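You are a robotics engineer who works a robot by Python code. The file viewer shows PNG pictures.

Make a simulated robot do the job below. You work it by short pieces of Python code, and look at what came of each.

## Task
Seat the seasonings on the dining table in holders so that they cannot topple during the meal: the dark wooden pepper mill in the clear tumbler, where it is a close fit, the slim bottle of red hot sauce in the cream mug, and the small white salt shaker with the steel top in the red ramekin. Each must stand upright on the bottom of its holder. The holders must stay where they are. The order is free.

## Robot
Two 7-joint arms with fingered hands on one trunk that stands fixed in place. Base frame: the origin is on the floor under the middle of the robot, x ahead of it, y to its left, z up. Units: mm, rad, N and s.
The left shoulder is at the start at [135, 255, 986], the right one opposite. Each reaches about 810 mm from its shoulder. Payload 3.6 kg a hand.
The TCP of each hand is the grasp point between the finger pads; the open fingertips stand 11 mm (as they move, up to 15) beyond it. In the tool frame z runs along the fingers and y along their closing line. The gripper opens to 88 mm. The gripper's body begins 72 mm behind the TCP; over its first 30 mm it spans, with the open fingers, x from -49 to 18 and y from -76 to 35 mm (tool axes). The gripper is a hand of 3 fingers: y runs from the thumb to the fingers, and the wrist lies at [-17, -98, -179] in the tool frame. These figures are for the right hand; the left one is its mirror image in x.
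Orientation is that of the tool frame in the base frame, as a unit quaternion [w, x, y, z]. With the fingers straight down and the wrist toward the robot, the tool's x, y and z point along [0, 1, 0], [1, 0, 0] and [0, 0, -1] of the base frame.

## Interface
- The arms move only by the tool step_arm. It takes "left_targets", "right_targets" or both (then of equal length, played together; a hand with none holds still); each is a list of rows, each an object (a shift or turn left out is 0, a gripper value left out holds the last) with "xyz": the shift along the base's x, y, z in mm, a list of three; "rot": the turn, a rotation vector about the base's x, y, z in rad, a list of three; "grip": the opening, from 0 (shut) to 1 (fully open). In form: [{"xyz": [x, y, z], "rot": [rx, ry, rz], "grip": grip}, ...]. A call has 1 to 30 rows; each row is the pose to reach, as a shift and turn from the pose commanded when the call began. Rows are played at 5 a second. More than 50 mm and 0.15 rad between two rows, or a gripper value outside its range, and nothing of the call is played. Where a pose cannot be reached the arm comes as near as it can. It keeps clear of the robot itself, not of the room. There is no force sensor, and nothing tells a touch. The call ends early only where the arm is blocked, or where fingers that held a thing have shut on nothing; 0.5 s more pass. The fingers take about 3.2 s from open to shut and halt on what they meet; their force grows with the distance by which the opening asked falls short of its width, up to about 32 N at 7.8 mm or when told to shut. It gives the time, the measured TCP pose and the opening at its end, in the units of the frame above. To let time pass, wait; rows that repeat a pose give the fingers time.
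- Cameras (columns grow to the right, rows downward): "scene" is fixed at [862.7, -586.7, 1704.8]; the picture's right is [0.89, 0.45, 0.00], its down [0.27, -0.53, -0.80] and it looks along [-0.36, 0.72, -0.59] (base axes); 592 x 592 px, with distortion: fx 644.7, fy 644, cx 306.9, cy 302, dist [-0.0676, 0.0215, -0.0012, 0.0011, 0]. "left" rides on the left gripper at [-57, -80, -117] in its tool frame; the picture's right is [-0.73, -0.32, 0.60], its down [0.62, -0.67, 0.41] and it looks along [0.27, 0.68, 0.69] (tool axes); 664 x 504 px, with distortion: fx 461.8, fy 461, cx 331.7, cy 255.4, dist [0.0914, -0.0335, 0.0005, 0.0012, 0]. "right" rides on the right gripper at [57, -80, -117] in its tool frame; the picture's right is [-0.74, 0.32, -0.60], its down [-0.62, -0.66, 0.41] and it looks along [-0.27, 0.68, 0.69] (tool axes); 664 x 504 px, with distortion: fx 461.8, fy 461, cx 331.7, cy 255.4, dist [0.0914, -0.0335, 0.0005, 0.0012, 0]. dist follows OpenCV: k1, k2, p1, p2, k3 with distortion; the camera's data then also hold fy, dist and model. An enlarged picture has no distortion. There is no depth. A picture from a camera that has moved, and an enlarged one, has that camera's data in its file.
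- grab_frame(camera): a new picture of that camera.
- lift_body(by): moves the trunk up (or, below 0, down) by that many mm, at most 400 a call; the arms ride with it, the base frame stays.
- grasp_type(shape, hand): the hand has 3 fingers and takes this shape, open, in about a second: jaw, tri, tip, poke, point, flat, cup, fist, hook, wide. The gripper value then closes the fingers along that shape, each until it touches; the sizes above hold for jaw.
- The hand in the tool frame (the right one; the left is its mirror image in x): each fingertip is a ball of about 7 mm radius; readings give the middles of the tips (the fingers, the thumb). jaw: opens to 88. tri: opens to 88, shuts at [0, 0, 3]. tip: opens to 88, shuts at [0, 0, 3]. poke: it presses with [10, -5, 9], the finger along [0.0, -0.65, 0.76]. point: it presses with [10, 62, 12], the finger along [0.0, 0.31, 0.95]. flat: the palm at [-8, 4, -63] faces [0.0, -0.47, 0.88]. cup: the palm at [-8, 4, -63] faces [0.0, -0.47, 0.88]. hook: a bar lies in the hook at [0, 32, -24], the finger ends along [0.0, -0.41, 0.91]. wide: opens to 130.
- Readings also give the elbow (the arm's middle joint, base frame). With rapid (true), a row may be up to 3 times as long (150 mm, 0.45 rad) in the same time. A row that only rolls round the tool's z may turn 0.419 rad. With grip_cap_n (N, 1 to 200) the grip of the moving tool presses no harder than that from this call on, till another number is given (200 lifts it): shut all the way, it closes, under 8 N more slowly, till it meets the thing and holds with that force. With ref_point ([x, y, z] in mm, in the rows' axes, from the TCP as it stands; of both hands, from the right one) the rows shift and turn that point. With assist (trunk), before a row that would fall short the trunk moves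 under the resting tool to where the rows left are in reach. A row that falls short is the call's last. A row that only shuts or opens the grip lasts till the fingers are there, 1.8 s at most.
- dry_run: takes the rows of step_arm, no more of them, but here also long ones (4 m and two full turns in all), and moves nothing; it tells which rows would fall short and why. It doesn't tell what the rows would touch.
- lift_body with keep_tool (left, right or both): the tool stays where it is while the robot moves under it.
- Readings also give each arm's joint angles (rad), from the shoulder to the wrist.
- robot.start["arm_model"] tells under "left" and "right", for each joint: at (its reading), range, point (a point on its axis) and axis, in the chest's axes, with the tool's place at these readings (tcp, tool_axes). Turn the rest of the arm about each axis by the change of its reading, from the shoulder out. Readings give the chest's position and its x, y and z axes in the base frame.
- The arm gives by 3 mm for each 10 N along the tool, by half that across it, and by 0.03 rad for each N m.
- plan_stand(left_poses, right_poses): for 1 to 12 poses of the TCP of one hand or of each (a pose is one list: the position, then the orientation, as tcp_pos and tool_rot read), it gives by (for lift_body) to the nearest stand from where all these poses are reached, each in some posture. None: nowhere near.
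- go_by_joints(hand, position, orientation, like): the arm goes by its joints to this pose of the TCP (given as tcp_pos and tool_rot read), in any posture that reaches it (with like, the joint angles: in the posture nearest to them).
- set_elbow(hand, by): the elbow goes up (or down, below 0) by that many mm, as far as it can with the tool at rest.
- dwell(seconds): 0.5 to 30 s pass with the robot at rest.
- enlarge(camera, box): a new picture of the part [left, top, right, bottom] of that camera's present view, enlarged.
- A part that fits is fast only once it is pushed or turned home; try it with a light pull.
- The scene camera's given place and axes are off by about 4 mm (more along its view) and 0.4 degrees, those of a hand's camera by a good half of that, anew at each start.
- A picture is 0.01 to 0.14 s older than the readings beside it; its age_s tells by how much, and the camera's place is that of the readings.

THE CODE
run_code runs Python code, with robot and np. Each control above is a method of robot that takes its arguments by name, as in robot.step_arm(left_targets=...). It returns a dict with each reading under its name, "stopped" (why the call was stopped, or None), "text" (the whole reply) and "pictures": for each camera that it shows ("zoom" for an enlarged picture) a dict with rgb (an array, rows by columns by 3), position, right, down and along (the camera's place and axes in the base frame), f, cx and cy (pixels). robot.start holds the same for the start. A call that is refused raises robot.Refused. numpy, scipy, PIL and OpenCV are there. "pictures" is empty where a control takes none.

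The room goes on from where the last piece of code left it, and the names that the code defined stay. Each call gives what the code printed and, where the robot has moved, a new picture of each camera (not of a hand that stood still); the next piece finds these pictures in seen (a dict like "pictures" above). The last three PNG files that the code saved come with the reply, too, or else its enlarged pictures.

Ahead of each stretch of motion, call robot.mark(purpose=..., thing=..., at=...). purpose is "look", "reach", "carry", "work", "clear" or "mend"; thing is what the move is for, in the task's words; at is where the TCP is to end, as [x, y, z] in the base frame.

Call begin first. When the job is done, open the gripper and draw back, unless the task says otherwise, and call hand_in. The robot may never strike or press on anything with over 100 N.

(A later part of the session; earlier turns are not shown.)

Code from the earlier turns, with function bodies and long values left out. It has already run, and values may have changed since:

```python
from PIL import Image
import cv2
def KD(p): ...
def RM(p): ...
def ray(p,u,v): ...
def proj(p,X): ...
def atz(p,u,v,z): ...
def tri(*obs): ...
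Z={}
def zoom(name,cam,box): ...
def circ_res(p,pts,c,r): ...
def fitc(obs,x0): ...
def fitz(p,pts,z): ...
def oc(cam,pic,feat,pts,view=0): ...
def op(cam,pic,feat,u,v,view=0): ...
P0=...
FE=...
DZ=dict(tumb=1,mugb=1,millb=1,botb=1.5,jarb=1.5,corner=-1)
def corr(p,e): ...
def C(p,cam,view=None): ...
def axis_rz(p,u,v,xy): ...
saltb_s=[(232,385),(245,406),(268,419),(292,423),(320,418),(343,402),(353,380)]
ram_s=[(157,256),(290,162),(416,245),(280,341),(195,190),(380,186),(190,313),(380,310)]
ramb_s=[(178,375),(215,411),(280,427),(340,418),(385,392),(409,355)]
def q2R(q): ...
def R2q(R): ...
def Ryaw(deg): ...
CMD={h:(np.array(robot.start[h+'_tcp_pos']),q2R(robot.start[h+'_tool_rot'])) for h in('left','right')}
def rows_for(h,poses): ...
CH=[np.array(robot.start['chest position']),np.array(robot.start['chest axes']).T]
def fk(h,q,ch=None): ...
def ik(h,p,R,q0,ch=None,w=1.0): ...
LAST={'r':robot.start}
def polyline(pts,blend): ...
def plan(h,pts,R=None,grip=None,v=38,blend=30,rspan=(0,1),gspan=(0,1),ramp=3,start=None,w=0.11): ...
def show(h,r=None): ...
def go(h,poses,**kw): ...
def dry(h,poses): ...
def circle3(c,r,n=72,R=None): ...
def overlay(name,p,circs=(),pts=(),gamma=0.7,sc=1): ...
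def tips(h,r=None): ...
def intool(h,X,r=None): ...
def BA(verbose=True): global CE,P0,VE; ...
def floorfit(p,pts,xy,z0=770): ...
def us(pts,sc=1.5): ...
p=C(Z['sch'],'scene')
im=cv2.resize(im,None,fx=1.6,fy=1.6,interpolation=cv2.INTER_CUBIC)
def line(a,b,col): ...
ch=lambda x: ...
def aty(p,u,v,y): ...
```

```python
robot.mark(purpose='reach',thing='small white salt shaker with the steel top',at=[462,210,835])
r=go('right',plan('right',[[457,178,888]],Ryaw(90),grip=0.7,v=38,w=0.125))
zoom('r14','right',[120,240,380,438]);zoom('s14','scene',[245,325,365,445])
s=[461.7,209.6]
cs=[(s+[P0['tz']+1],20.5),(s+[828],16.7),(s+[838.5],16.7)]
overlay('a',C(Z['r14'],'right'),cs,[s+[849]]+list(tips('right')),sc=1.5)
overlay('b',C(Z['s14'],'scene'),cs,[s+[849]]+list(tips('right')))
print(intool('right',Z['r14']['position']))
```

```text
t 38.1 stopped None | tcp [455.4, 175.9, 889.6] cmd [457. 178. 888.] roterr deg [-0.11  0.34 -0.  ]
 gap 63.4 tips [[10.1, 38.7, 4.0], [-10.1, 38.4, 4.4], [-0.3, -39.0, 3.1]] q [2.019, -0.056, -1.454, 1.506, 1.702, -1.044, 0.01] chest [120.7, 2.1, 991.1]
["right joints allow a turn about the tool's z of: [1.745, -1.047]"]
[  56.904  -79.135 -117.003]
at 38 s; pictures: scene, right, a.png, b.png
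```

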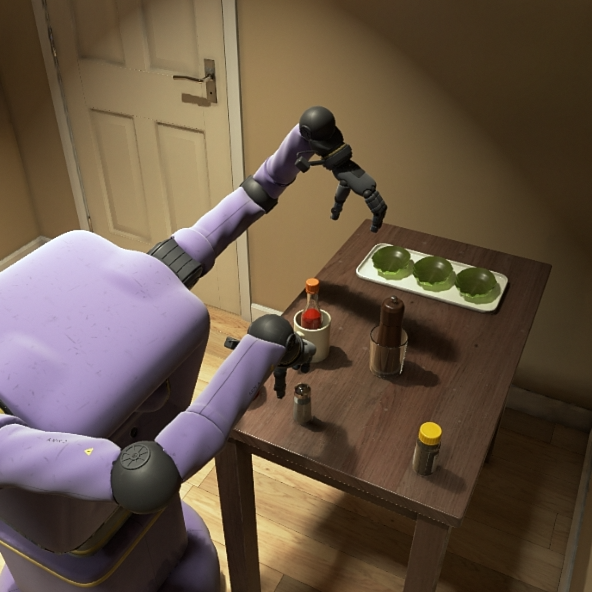

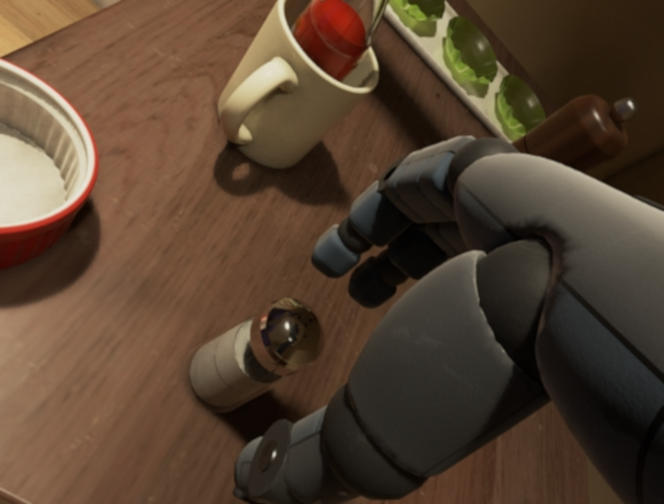

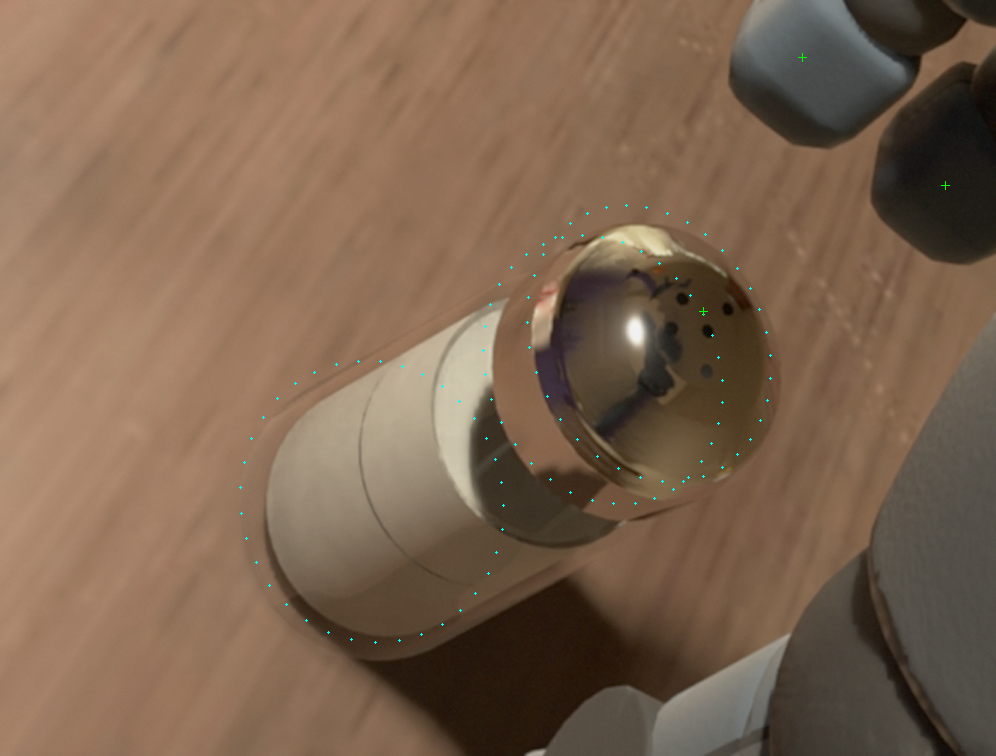

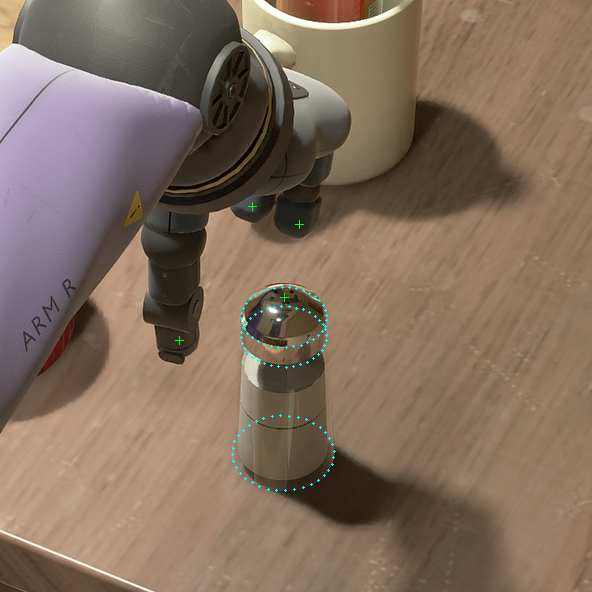

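```python
P0.update(sx=461.7,sy=209.6,sz=849,srb=20.5,scz=828,scr=16.7,ramx=312.5,ramy=215,ramz=807.5,ramr=44.9,ramrb=42)
FE.update(stop=('sx','sy','sz'),sb=('sx','sy','tz','srb'),scap=('sx','sy','scz','scr'),ram=('ramx','ramy','ramz','ramr'),ramb=('ramx','ramy','tz','ramrb'))
DZ.update(sb=1.5,ramb=1)
op('right',Z['r14'],'stop',*us([(707,331)])[0],14);op('scene',Z['s_salt'],'stop',293,190)
oc('scene',Z['s_salt'],'sb',saltb_s);oc('right',Z['r14'],'sb',us([(252,520),(262,580),(305,636),(370,660),(425,652)]),14)
oc('right',Z['r14'],'scap',us([(508,298),(493,360),(505,430),(545,488),(590,515),(625,521)]),14)
oc('scene',Z['s_salt'],'scap',[(243,245),(258,262),(292,272),(325,264),(342,247)])
oc('scene',Z['s_ram'],'ram',ram_s);oc('scene',Z['s_ram'],'ramb',ramb_s)
BA()
zoom('r14b','right',[0,0,400,304])
rm=[P0['ramx'],P0['ramy']];mx=[P0['mugx'],P0['mugy']]
overlay('a',C(Z['r14b'],'right',14),[(rm+[P0['ramz']],P0['ramr']),(rm+[768],38),(mx+[P0['mugz']],40),(mx+[P0['tz']+1],37)],sc=1.5)
print(intool('right',[P0['sx'],P0['sy'],P0['sz']]))
```

```text
tz 761.0±2.0, tumx 556.9±1.2, tumy 422.2±1.1, tumz 852.0±1.8, tumr 40.0±0.1, tumrb 35.4±0.3, mugx 392.1±1.2, mugy 394.7±1.1, mugz 854.9±1.8, mugr 40.0±0.2, mugrb 36.5±0.3, millx 605.5±1.4, milly 653.9±1.5, millrb 27.0±0.3, botx 772.0±1.5, boty 460.9±1.3, botrb 22.3±0.3, botz 946.4±1.9, spx 492.0±1.3, spy 463.0±1.3, jx 719.3±1.3, jy 198.2±1.1, jz 863.7±1.9, jrb 20.4±0.4, knobz 935.4±1.9, ringz 881.1±2.0, ringr 22.4±0.4, hx 558.9±1.3, hy 422.8±1.2, hz 872.4±1.9, hr 27.3±0.3, gx 556.4±1.3, gy 423.3±1.3, gz 990.0±1.8, sx 463.2±1.1, sy 209.1±1.2, sz 848.9±2.0, srb 20.4±0.5, scz 829.1±2.2, scr 16.9±0.6, ramx 313.6±1.4, ramy 215.1±1.4, ramz 806.2±2.2, ramr 44.9±0.3, ramrb 42.1±0.7
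scene [2.4 1.6 1.4] [ 0.1   0.12 -0.59]
left [-0.   0.1 -1.5] [-0.11  0.14 -0.05]
right [ 0.4 -0.   0.3] [-0.06 -0.02  0.02]
[('left', 'mug', 0, 1.6), ('scene', 'tumb', 0, 1.9), ('left', 'mug', 5, 1.6), ('left', 'millb', 8, 2.3)]
[-8.048 33.324 40.609]
at 38 s; pictures: a.png
```

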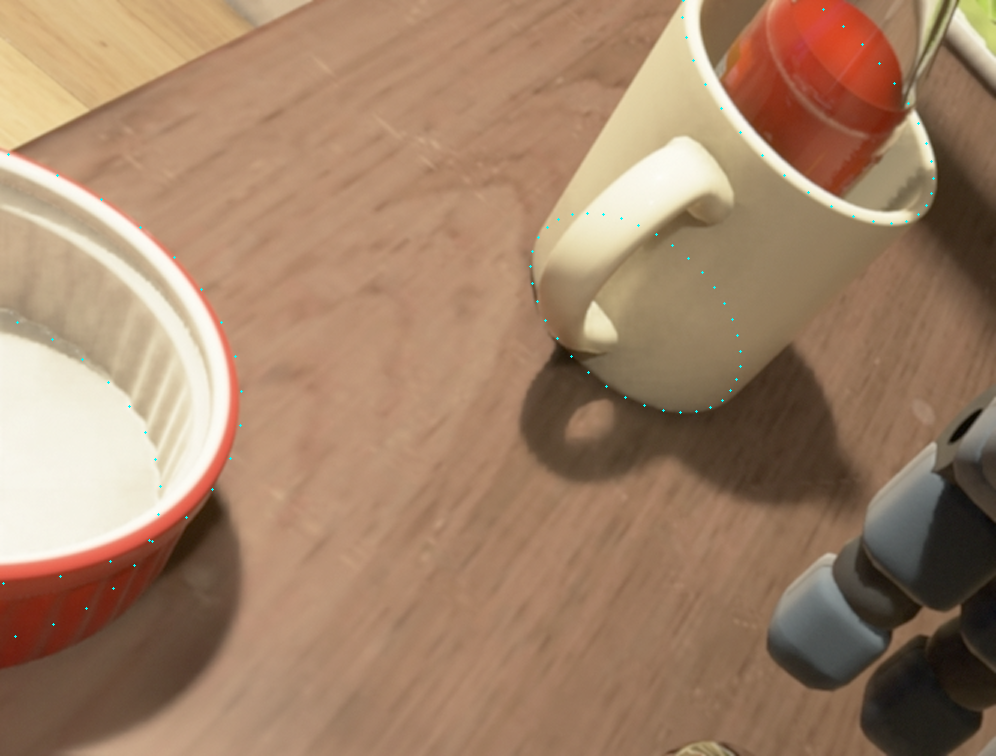

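```python
robot.mark(purpose='reach',thing='small white salt shaker with the steel top',at=[464.5,211.8,835.5])
r=go('right',plan('right',[[464.5,211.8,870],[464.5,211.8,835.5]],v=20,blend=14,ramp=2))
zoom('r15','right',[140,240,440,468]);zoom('s15','scene',[245,325,365,445])
s=[P0['sx'],P0['sy']]
cs=[(s+[P0['tz']+1],20.5),(s+[829],16.8),(s+[839.5],16.8)]
overlay('a',C(Z['r15'],'right'),cs,[s+[849]]+list(tips('right')))
overlay('b',C(Z['s15'],'scene'),cs,[s+[849]]+list(tips('right')))
print(intool('right',Z['r15']['position']),intool('right',s+[834]))
```

```text
t 39.5 stopped None | tcp [464.0, 211.2, 837.3] cmd [464.5 211.8 835.5] roterr deg [-0.11  0.34 -0.  ]
 gap 63.4 tips [[10.1, 38.7, 4.0], [-10.1, 38.4, 4.4], [-0.3, -39.0, 3.1]] q [1.969, -0.164, -1.569, 1.367, 1.693, -0.932, -0.049] chest [120.8, 2.3, 991.2]
["right joints allow a turn about the tool's z of: [1.396, -0.698]"]
[  56.498  -80.633 -116.002] [ 0.776 -2.051  3.309]
at 39 s; pictures: scene, right, a.png, b.png
```

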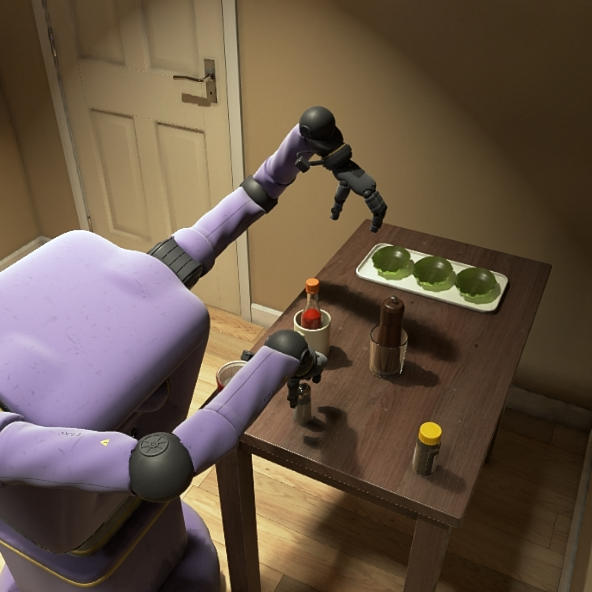

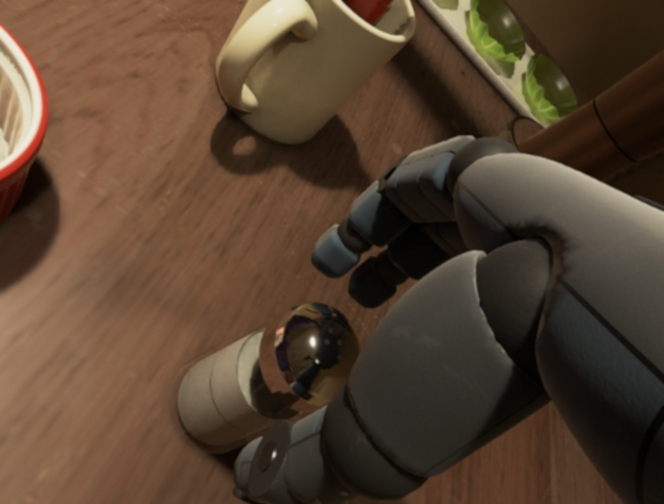

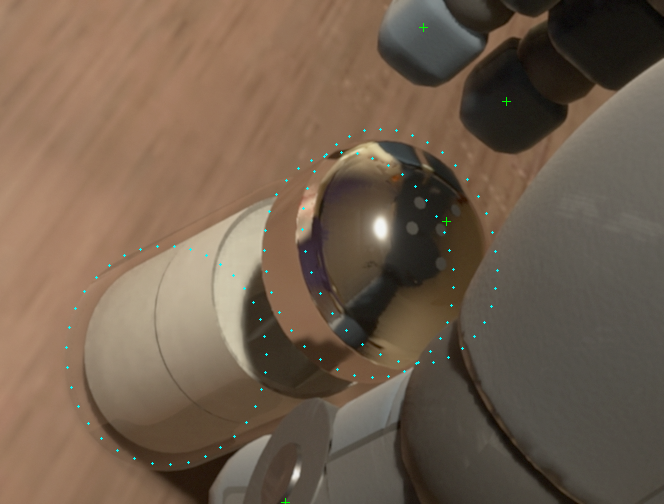

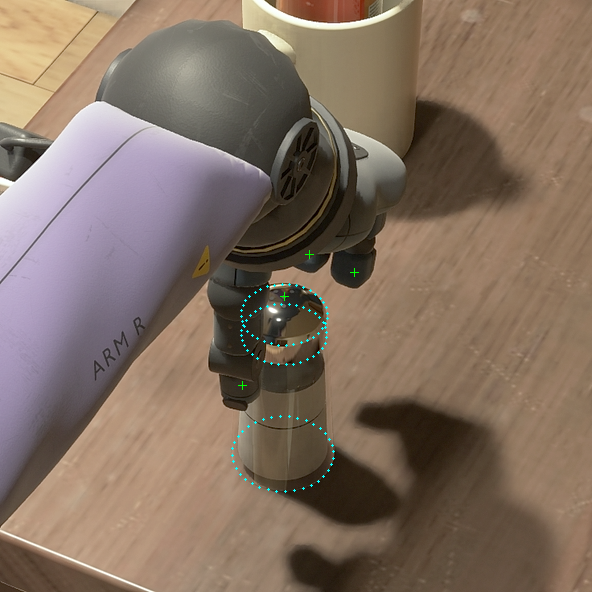

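```python
r=go('right',[(CMD['right'][0],CMD['right'][1],0.0)],grip_cap_n=15)
zoom('r16','right',[140,240,440,468]);zoom('s16','scene',[245,325,365,445])
overlay('a',C(Z['r16'],'right'),cs,[s+[849]]+list(tips('right')))
overlay('b',C(Z['s16'],'scene'),cs,[s+[849]]+list(tips('right')))
R=Ryaw(138)
ps=plan('right',[[464.5,211.8,868],[405,214,908],[313,218,902]],R,v=24,blend=22,rspan=(0.12,0.9),w=0.11)
dry('right',ps+[([313,218,870],R),([313,218,840],R),([313,218,890],R),([420,150,960],Ryaw(100))])
q=np.array(r['right_joint angles'])
for t in ps+[([313,218,840],R)]:
    q,e=ik('right',np.array(t[0]),t[1],q);print(np.round(t[0]),q.round(2),round(e,1),'elbow',fk('right',q)[2][3].round(),'cam',(t[0]+t[1].apply([57,-80,-117])).round())
```

```text
t 41.7 stopped None | tcp [463.8, 211.0, 837.4] cmd [464.5 211.8 835.5] roterr deg [-0.11  0.34 -0.  ]
 gap 23.1 tips [[10.8, 16.2, 3.3], [-9.7, 15.8, 4.3], [0.1, -25.0, 2.3]] q [1.969, -0.162, -1.569, 1.368, 1.693, -0.934, -0.049] chest [120.8, 2.3, 991.2]
["right joints allow a turn about the tool's z of: [1.396, -0.698]"]
every row is in reach
[464. 212. 842.] [ 1.97 -0.18 -1.56  1.34  1.71 -0.94 -0.07] 0.0 elbow [ 436. -172. 1015.] cam [408. 132. 959.]
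[464. 212. 855.] [ 1.99 -0.18 -1.55  1.33  1.73 -0.95 -0.07] 0.0 elbow [ 435. -172. 1022.] cam [407. 132. 972.]
[456. 212. 872.] [ 2.   -0.19 -1.5   1.31  1.78 -1.01 -0.18] 0.0 elbow [ 434. -168. 1025.] cam [406. 128. 989.]
[441. 213. 884.] [ 1.99 -0.21 -1.45  1.3   1.82 -1.07 -0.28] 0.0 elbow [ 433. -164. 1024.] cam [ 400.  123. 1001.]
[425. 213. 895.] [ 1.99 -0.23 -1.41  1.29  1.87 -1.12 -0.37] 0.0 elbow [ 430. -158. 1026.] cam [ 394.  120. 1012.]
[408. 214. 903.] [ 2.   -0.25 -1.38  1.29  1.91 -1.17 -0.46] 0.0 elbow [ 428. -151. 1027.] cam [ 388.  118. 1020.]
[389. 215. 907.] [ 2.   -0.27 -1.37  1.29  1.96 -1.2  -0.54] 0.0 elbow [ 425. -145. 1028.] cam [ 379.  117. 1024.]
[370. 216. 906.] [ 2.01 -0.3  -1.37  1.29  2.01 -1.22 -0.62] 0.0 elbow [ 422. -138. 1029.] cam [ 371.  117. 1023.]
[351. 216. 904.] [ 2.01 -0.32 -1.37  1.3   2.05 -1.24 -0.69] 0.0 elbow [ 419. -130. 1029.] cam [ 362.  119. 1021.]
[332. 217. 903.] [ 2.02 -0.35 -1.39  1.29  2.11 -1.26 -0.77] 0.0 elbow [ 414. -121. 1032.] cam [ 353.  121. 1020.]
[319. 218. 902.] [ 2.02 -0.36 -1.39  1.33  2.1  -1.24 -0.74] 0.0 elbow [ 414. -120. 1033.] cam [ 341.  122. 1019.]
[313. 218. 902.] [ 2.02 -0.36 -1.39  1.35  2.09 -1.22 -0.72] 0.0 elbow [ 414. -120. 1033.] cam [ 334.  122. 1019.]
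[313 218 840] [ 1.92 -0.35 -1.5   1.4   2.02 -1.13 -0.74] 0.0 elbow [ 419. -123. 1000.] cam [334. 122. 957.]
at 42 s; pictures: scene, right, a.png, b.png
```

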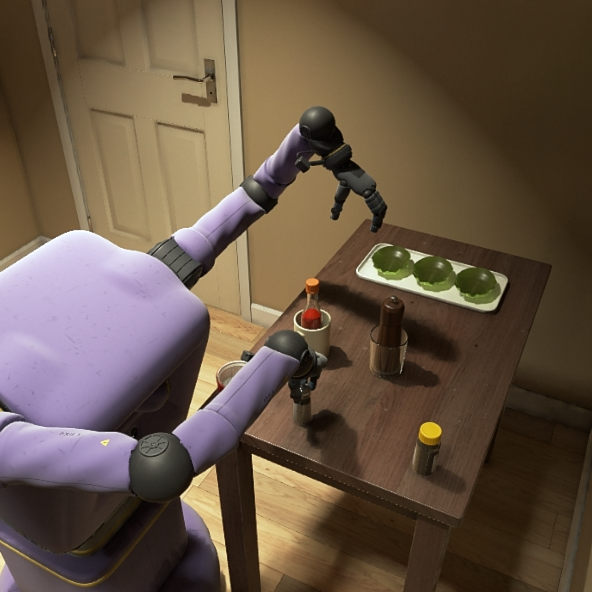

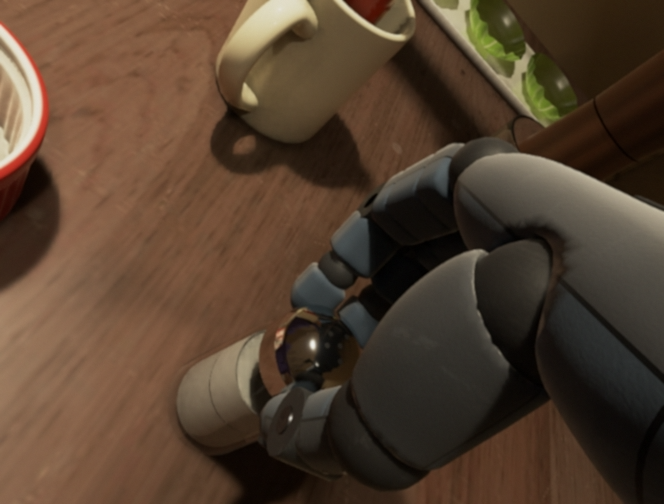

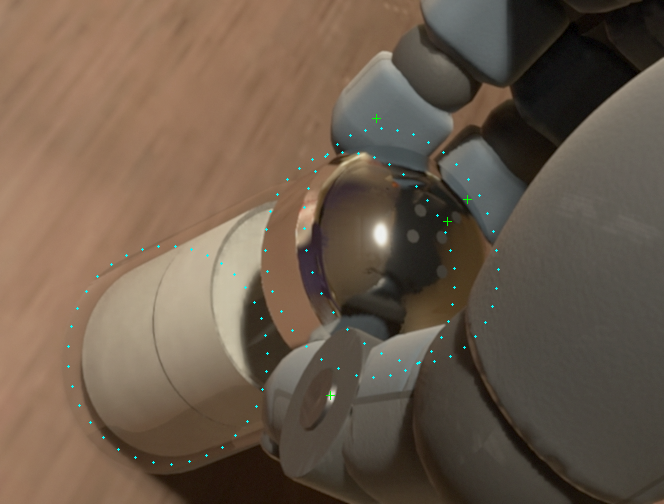

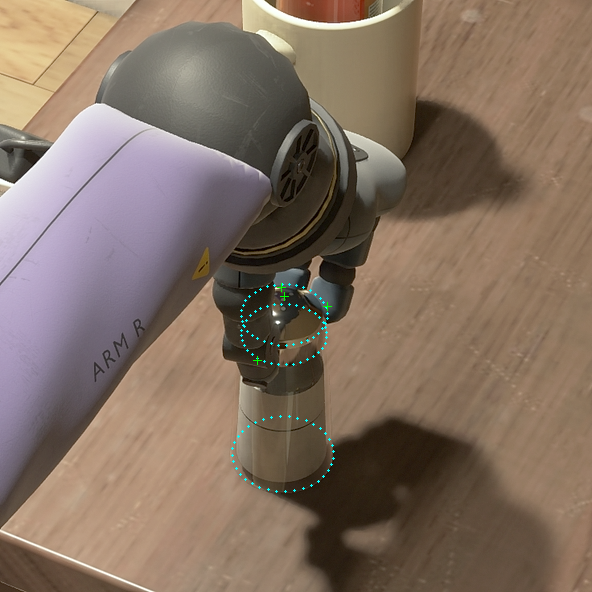

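```python
zoom('sch2','scene',[0,215,340,555])
p=C(Z['sch2'],'scene')
im=(255*(p['rgb']/255.)**.7).astype(np.uint8).copy();im=cv2.resize(im,None,fx=1.6,fy=1.6,interpolation=cv2.INTER_CUBIC)
line(ch([16,-255,0]),ch([16,255,0]),(0,255,0))
for X in(ch([16,185,0]),ch([16,-188,0]),[298,147,975],[298,-147,975],[250,125,960],[288,0,960],[250,-125,960]):
    u,v=proj(p,X)[0]*1.6;cv2.drawMarker(im,(int(u),int(v)),(255,0,0),cv2.MARKER_CROSS,11,1);cv2.putText(im,str(np.round(X).astype(int)),(int(u)+5,int(v)),0,.4,(255,255,0))
Image.fromarray(im).save('a.png')
```

```text
at 42 s; pictures: a.png
```

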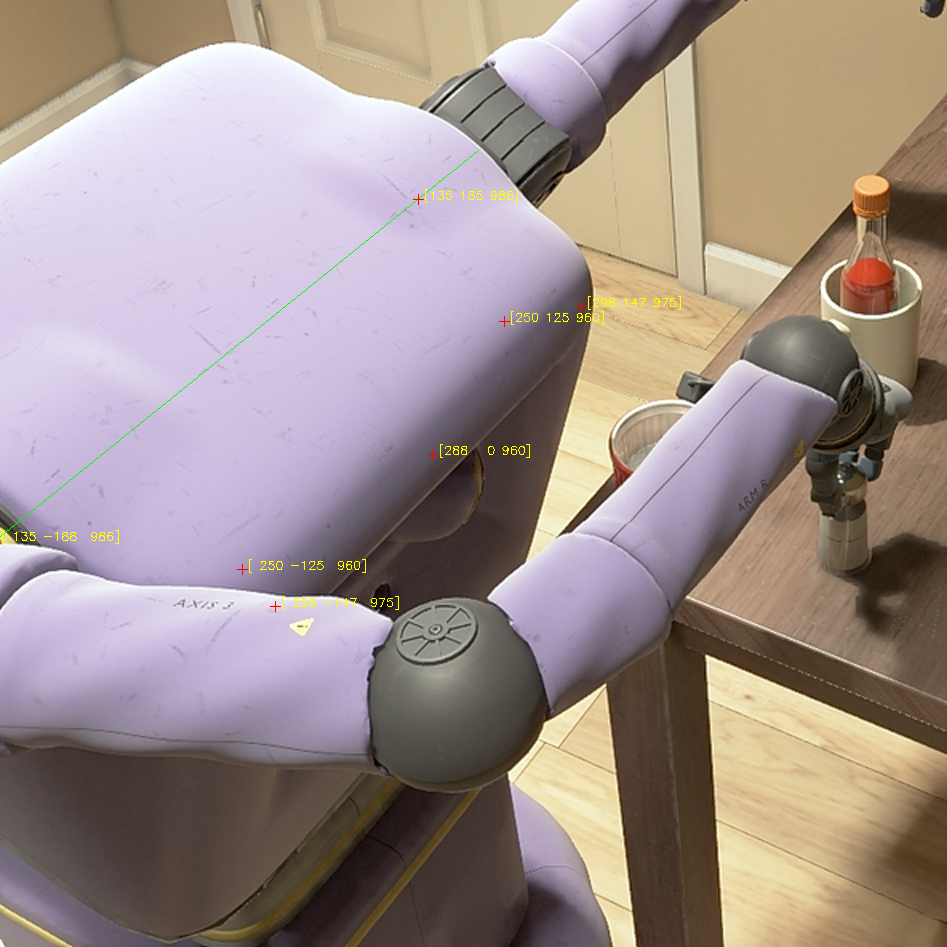

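```python
robot.mark(purpose='carry',thing='small white salt shaker with the steel top',at=[314,219,842])
R=Ryaw(130)
ps=plan('right',[[464.5,211.8,868],[405,214,908],[314,219,902]],R,v=24,blend=22,rspan=(0.12,0.85),w=0.11)
r=go('right',ps);print(r['right_elbow'])
zoom('r17','right',[0,200,400,504]);zoom('s17','scene',[160,280,320,440])
Rm=q2R(r['right_tool_rot']);T=np.array(r['right_tcp_pos'])
c0=T+Rm.apply([0.5,-3,8.3])
cs=[(c0,16.8),(c0-[0,0,67],20.5),(rm+[P0['ramz']],P0['ramr']),(rm+[768],38)]
overlay('a',C(Z['r17'],'right'),cs,sc=1.5)
overlay('b',C(Z['s17'],'scene'),cs)
```

```text
t 44.4 stopped None | tcp [311.2, 217.8, 902.6] cmd [314. 219. 902.] roterr deg [-0.26  0.39  0.13]
 gap 22.7 tips [[9.9, 15.6, 3.4], [-10.5, 16.7, 3.2], [0.1, -25.0, 2.3]] q [2.189, -0.298, -1.52, 1.452, 2.232, -1.016, -0.621] chest [119.4, 2.2, 992.3]
["right joints allow a turn about the tool's z of: [1.571, -0.349]"]
[408.8, -135.0, 1076.5]
at 44 s; pictures: scene, right, a.png, b.png
```

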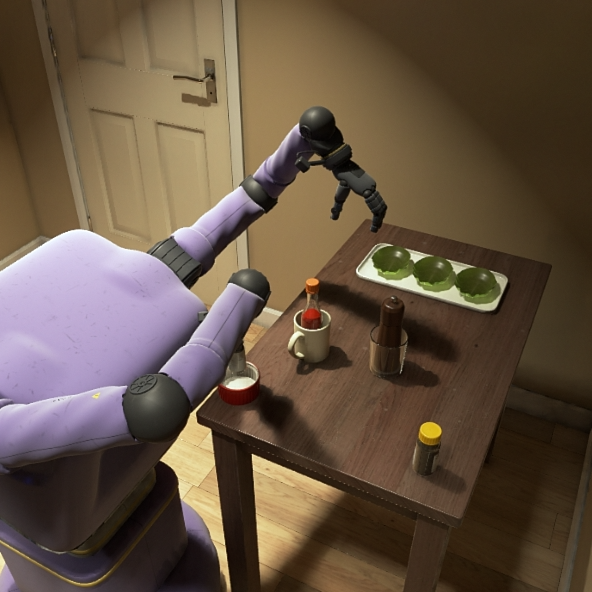

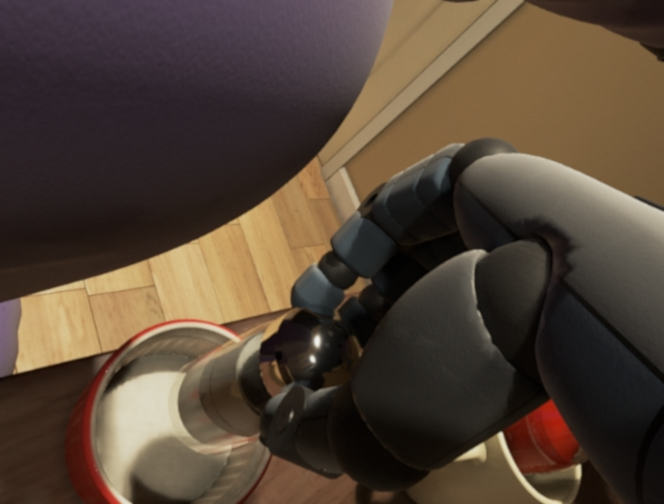

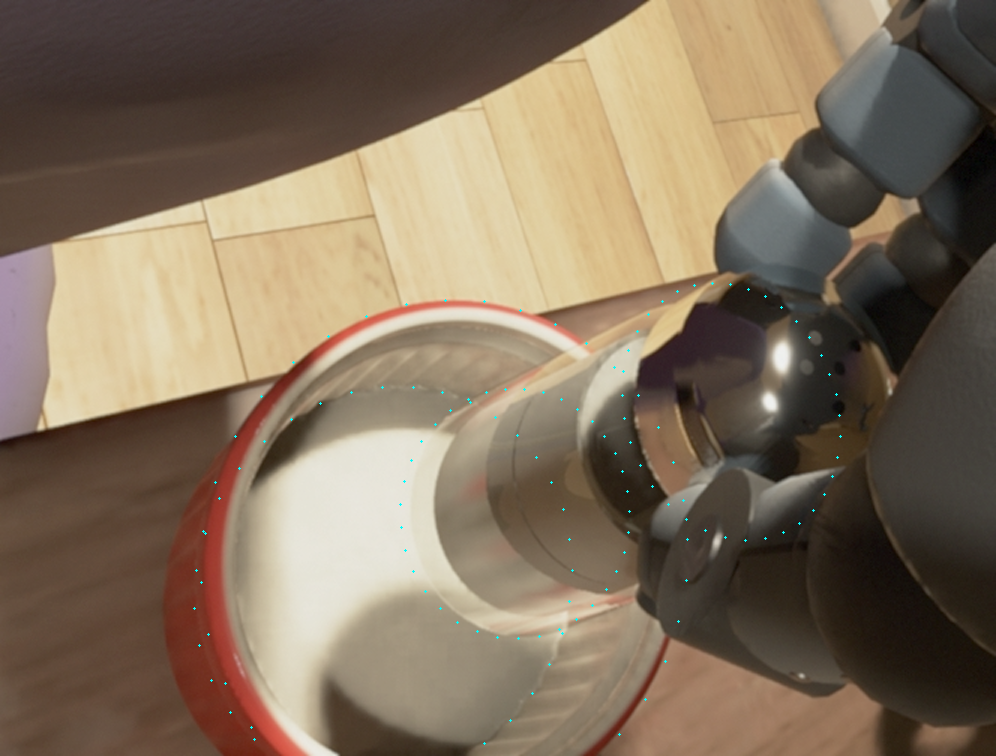

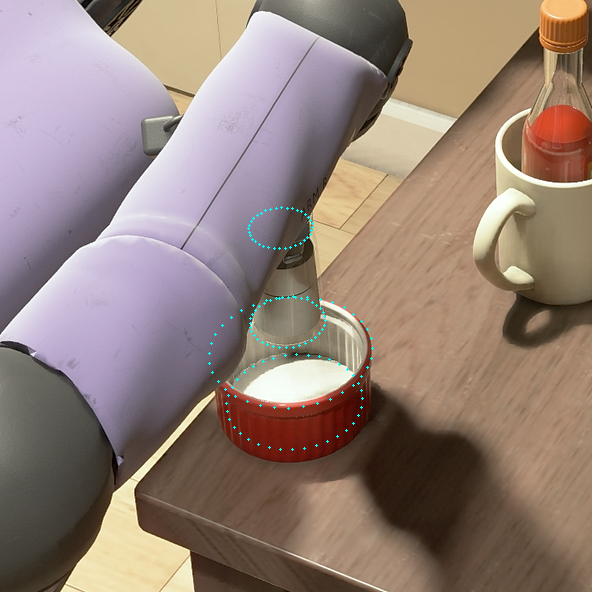

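```python
pr=C(seen['right'],'right');print(pr['position'])
sil=[(0,303),(100,274),(200,238),(270,200),(320,152),(360,95),(385,30)]
for u,v in sil:
    o,d=ray(pr,u,v);print((u,v),d.round(2),[(o+d*(z-o[2])/d[2])[:2].round() for z in(990,970,950,930)])
Rm=q2R(LAST['r']['right_tool_rot'])
print(floorfit(C(Z['r17'],'right'),us([(310,408),(350,391),(400,387),(450,394),(562,630),(545,675),(515,720),(480,748)]),rm))
print(floorfit(C(Z['s_ram'],'scene'),[(200,292),(230,268),(270,256),(310,253),(350,262),(383,282)],rm),P0['tz'])
zoom('s17b','scene',[160,270,260,370])
pp=C(Z['s17b'],'scene');M=RM(pr)
overlay('b',pp,[],[pr['position']+M.T@np.array([a,b,c]) for a in(-10,10) for b in(-10,10) for c in(0,-20)],sc=1.5)
```

```text
[ 321.041  122.006 1019.957]
(0, 303) [-0.32  0.14 -0.94] [array([311., 127.]), array([304., 130.]), array([297., 133.]), array([290., 136.])]
(100, 274) [-0.34  0.29 -0.89] [array([310., 132.]), array([302., 138.]), array([295., 145.]), array([287., 151.])]
(200, 238) [-0.36  0.47 -0.81] [array([308., 139.]), array([299., 151.]), array([290., 162.]), array([282., 174.])]
(270, 200) [-0.38  0.59 -0.71] [array([305., 147.]), array([294., 164.]), array([283., 181.]), array([272., 197.])]
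(320, 152) [-0.43  0.67 -0.6 ] [array([299., 156.]), array([285., 178.]), array([270., 201.]), array([256., 224.])]
(360, 95) [-0.49  0.72 -0.48] [array([290., 167.]), array([270., 197.]), array([249., 227.]), array([229., 257.])]
(385, 30) [-0.56  0.73 -0.38] [array([277., 180.]), array([247., 219.]), array([217., 257.]), array([188., 296.])]
(array([767.3,  38.4]), np.float64(0.6))
(array([768.4,  38.6]), np.float64(0.6)) 761.0482267858542
at 44 s; pictures: b.png
```

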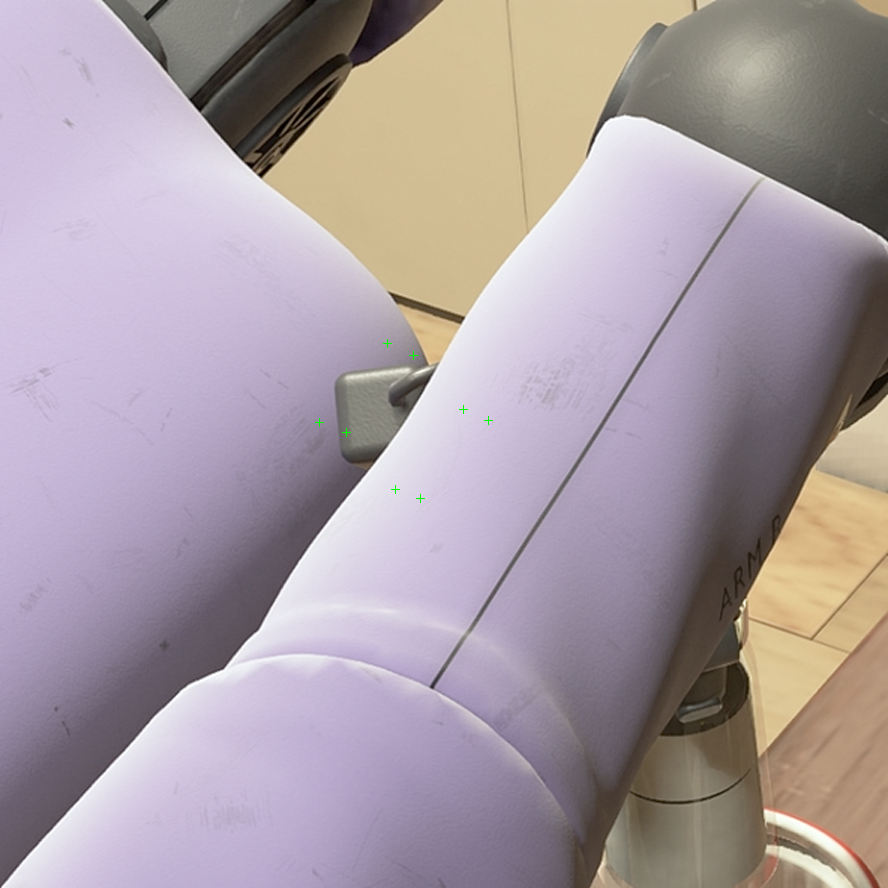

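```python
robot.mark(purpose='carry',thing='small white salt shaker with the steel top',at=[316,218.5,842.3])
R=Ryaw(136)
ps=plan('right',[[316,218.5,884],[316,218.5,849]],R,v=15,blend=6,ramp=2,rspan=(0,.45))+[(np.array([316,218.5,z]),R) for z in(845,842.3)]
t=robot.dry_run(right_targets=rows_for('right',ps))['text'].split('\n')[0];print(t)
if t.startswith('every'):
    r=go('right',ps);print(r['right_elbow'])
    zoom('r18','right',[0,200,400,504]);zoom('s18','scene',[160,280,320,440])
    Rm=q2R(r['right_tool_rot']);T=np.array(r['right_tcp_pos'])
    c0=T+Rm.apply([0.5,-3,8.3])
    cs=[(c0,16.8),(c0-[0,0,67],20.5),(rm+[P0['ramz']],P0['ramr']),(rm+[768],38)]
    overlay('a',C(Z['r18'],'right'),cs,sc=1.5)
```

```text
every row is in reach
t 46.0 stopped None | tcp [314.2, 216.9, 845.4] cmd [316.  218.5 842.3] roterr deg [-0.04  0.11 -0.1 ]
 gap 22.3 tips [[9.9, 15.6, 3.4], [-10.5, 16.7, 3.2], [0.1, -25.0, 2.3]] q [2.063, -0.318, -1.6, 1.445, 2.183, -0.997, -0.757] chest [119.4, 2.1, 991.8]
["right joints allow a turn about the tool's z of: [0.873, -0.175]"]
[416.9, -128.9, 1039.5]
at 46 s; pictures: scene, right, a.png
```

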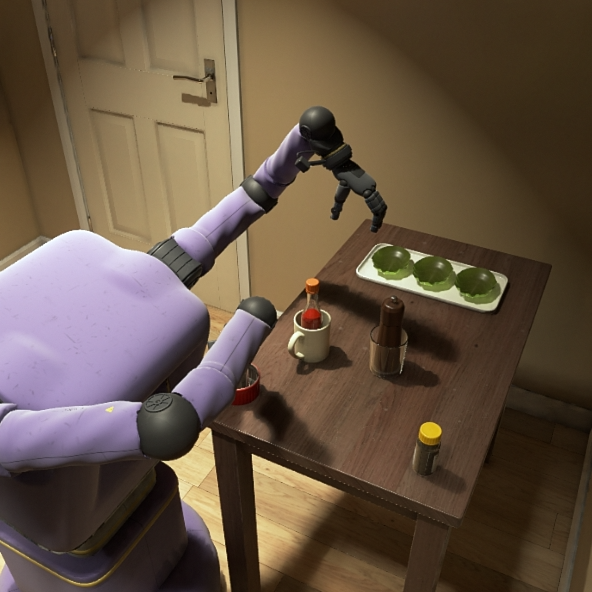

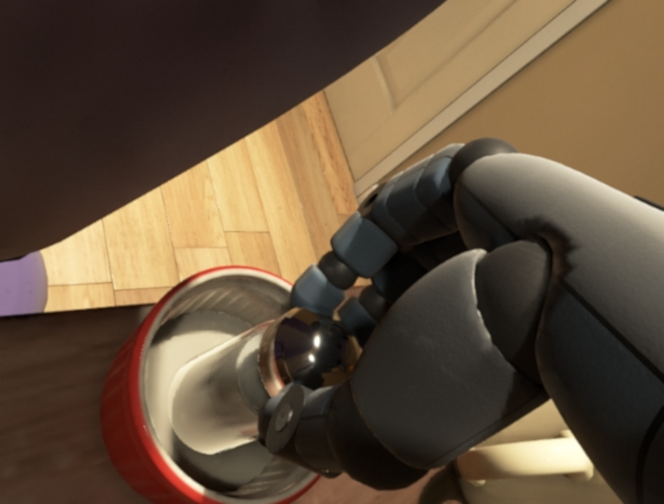

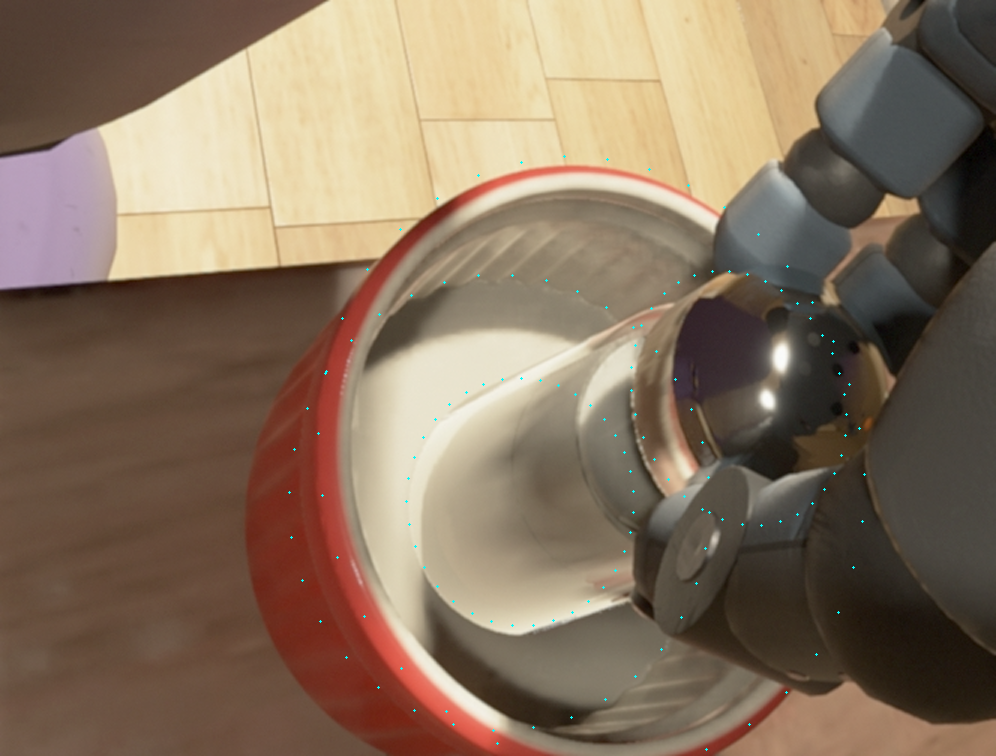

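```python
robot.mark(purpose='clear',thing='small white salt shaker with the steel top',at=[450,50,1020])
r=go('right',[(CMD['right'][0],CMD['right'][1],0.7)])
zoom('r19','right',[0,200,400,504]);overlay('a',C(Z['r19'],'right'),cs[2:])
ps=plan('right',[[317,218.5,900],[400,180,945],[450,50,1020]],Ryaw(85),v=32,blend=[22,40],rspan=(0.35,1))
t=robot.dry_run(right_targets=rows_for('right',ps))['text'].split('\n')[0];print(t)
print([(a[0]+a[1].apply([57,-80,-117])).round() for a in ps])
if t.startswith('every'): r=go('right',ps)
```

```text
t 47.3 stopped None | tcp [316.2, 215.7, 843.1] cmd [316.  218.5 842.3] roterr deg [-0.15  0.06  0.05]
 gap 61.1 tips [[10.3, 38.9, 2.7], [-9.6, 38.8, 3.0], [-0.3, -39.1, 2.0]] q [2.061, -0.318, -1.602, 1.447, 2.182, -0.998, -0.757] chest [119.5, 2.4, 991.0]
["right joints allow a turn about the tool's z of: [0.873, -0.175]"]
every row is in reach
[array([334., 122., 967.]), array([334., 122., 983.]), array([ 336.,  121., 1007.]), array([ 350.,  115., 1025.]), array([ 369.,  106., 1036.]), array([ 384.,   96., 1046.]), array([ 391.,   84., 1057.]), array([ 395.,   69., 1069.]), array([ 395.,   51., 1080.]), array([ 392.,   34., 1092.]), array([ 390.,   18., 1103.]), array([ 388.,    3., 1114.]), array([ 387.,  -11., 1126.]), array([ 386.,  -20., 1133.]), array([ 386.,  -25., 1137.])]
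t 50.7 stopped None | tcp [449.4, 48.2, 1020.7] cmd [ 450.   50. 1020.] roterr deg [ 0.01  0.34 -0.27]
 gap 61.6 tips [[9.2, 37.8, 3.5], [-9.7, 38.3, 3.2], [-0.3, -39.1, 2.0]] q [2.491, 0.335, -1.588, 1.726, 2.222, -1.014, -0.079] chest [120.3, 1.6, 989.9]
["right joints allow a turn about the tool's z of: [2.967, -1.571]"]
at 51 s; pictures: scene, right, a.png
```

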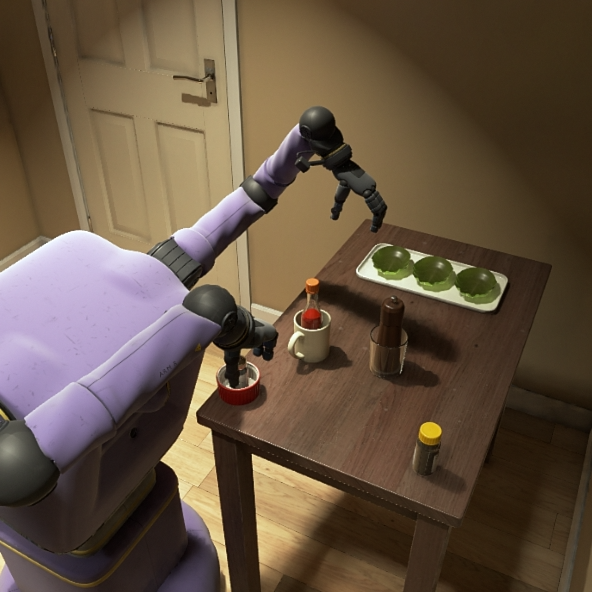

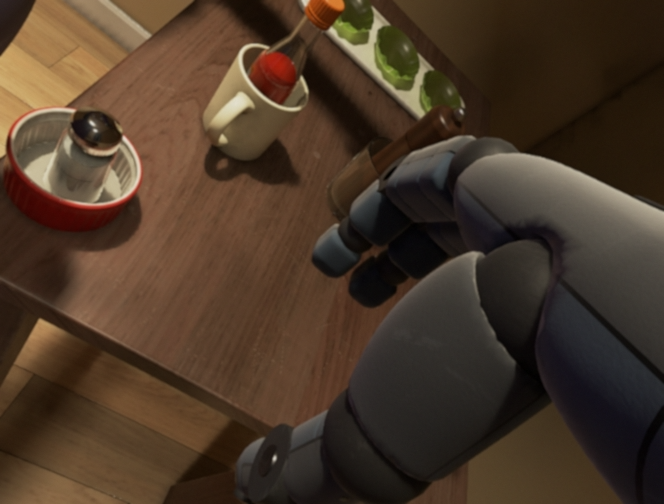

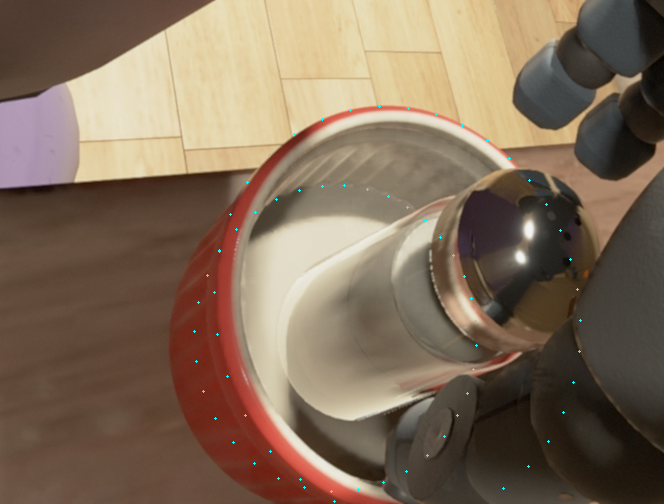

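```python
zoom('r20','right',[0,0,360,274]);zoom('s20','scene',[205,235,435,465])
tx=[P0['tumx'],P0['tumy']];mx=[P0['mugx'],P0['mugy']]
cs=[(rm+[P0['ramz']],P0['ramr']),(mx+[P0['mugz']],40),(tx+[P0['tumz']],40)]
pts=[rm+[P0['sz']+7],mx+[P0['botz']+7],tx+[P0['knobz']+11]]
overlay('a',C(Z['r20'],'right'),cs,pts,sc=1.5)
overlay('b',C(Z['s20'],'scene'),cs,pts,sc=1.5)
```

```text
at 51 s; pictures: a.png, b.png
```

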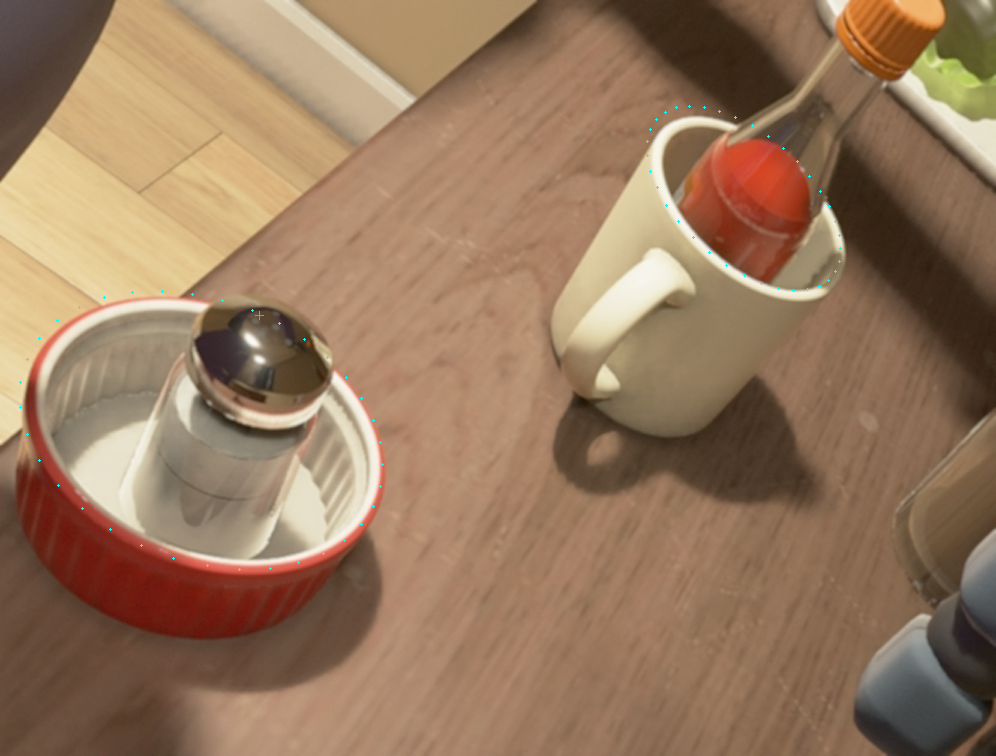

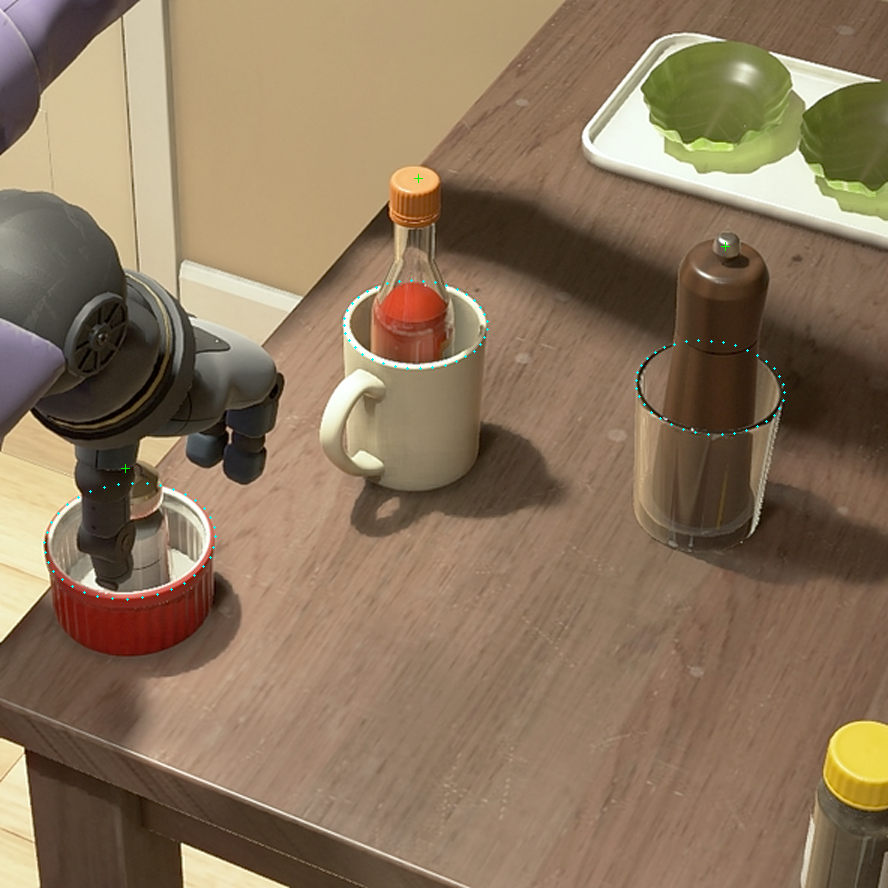

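Request:
hand_in()

```text
Handed in.
```

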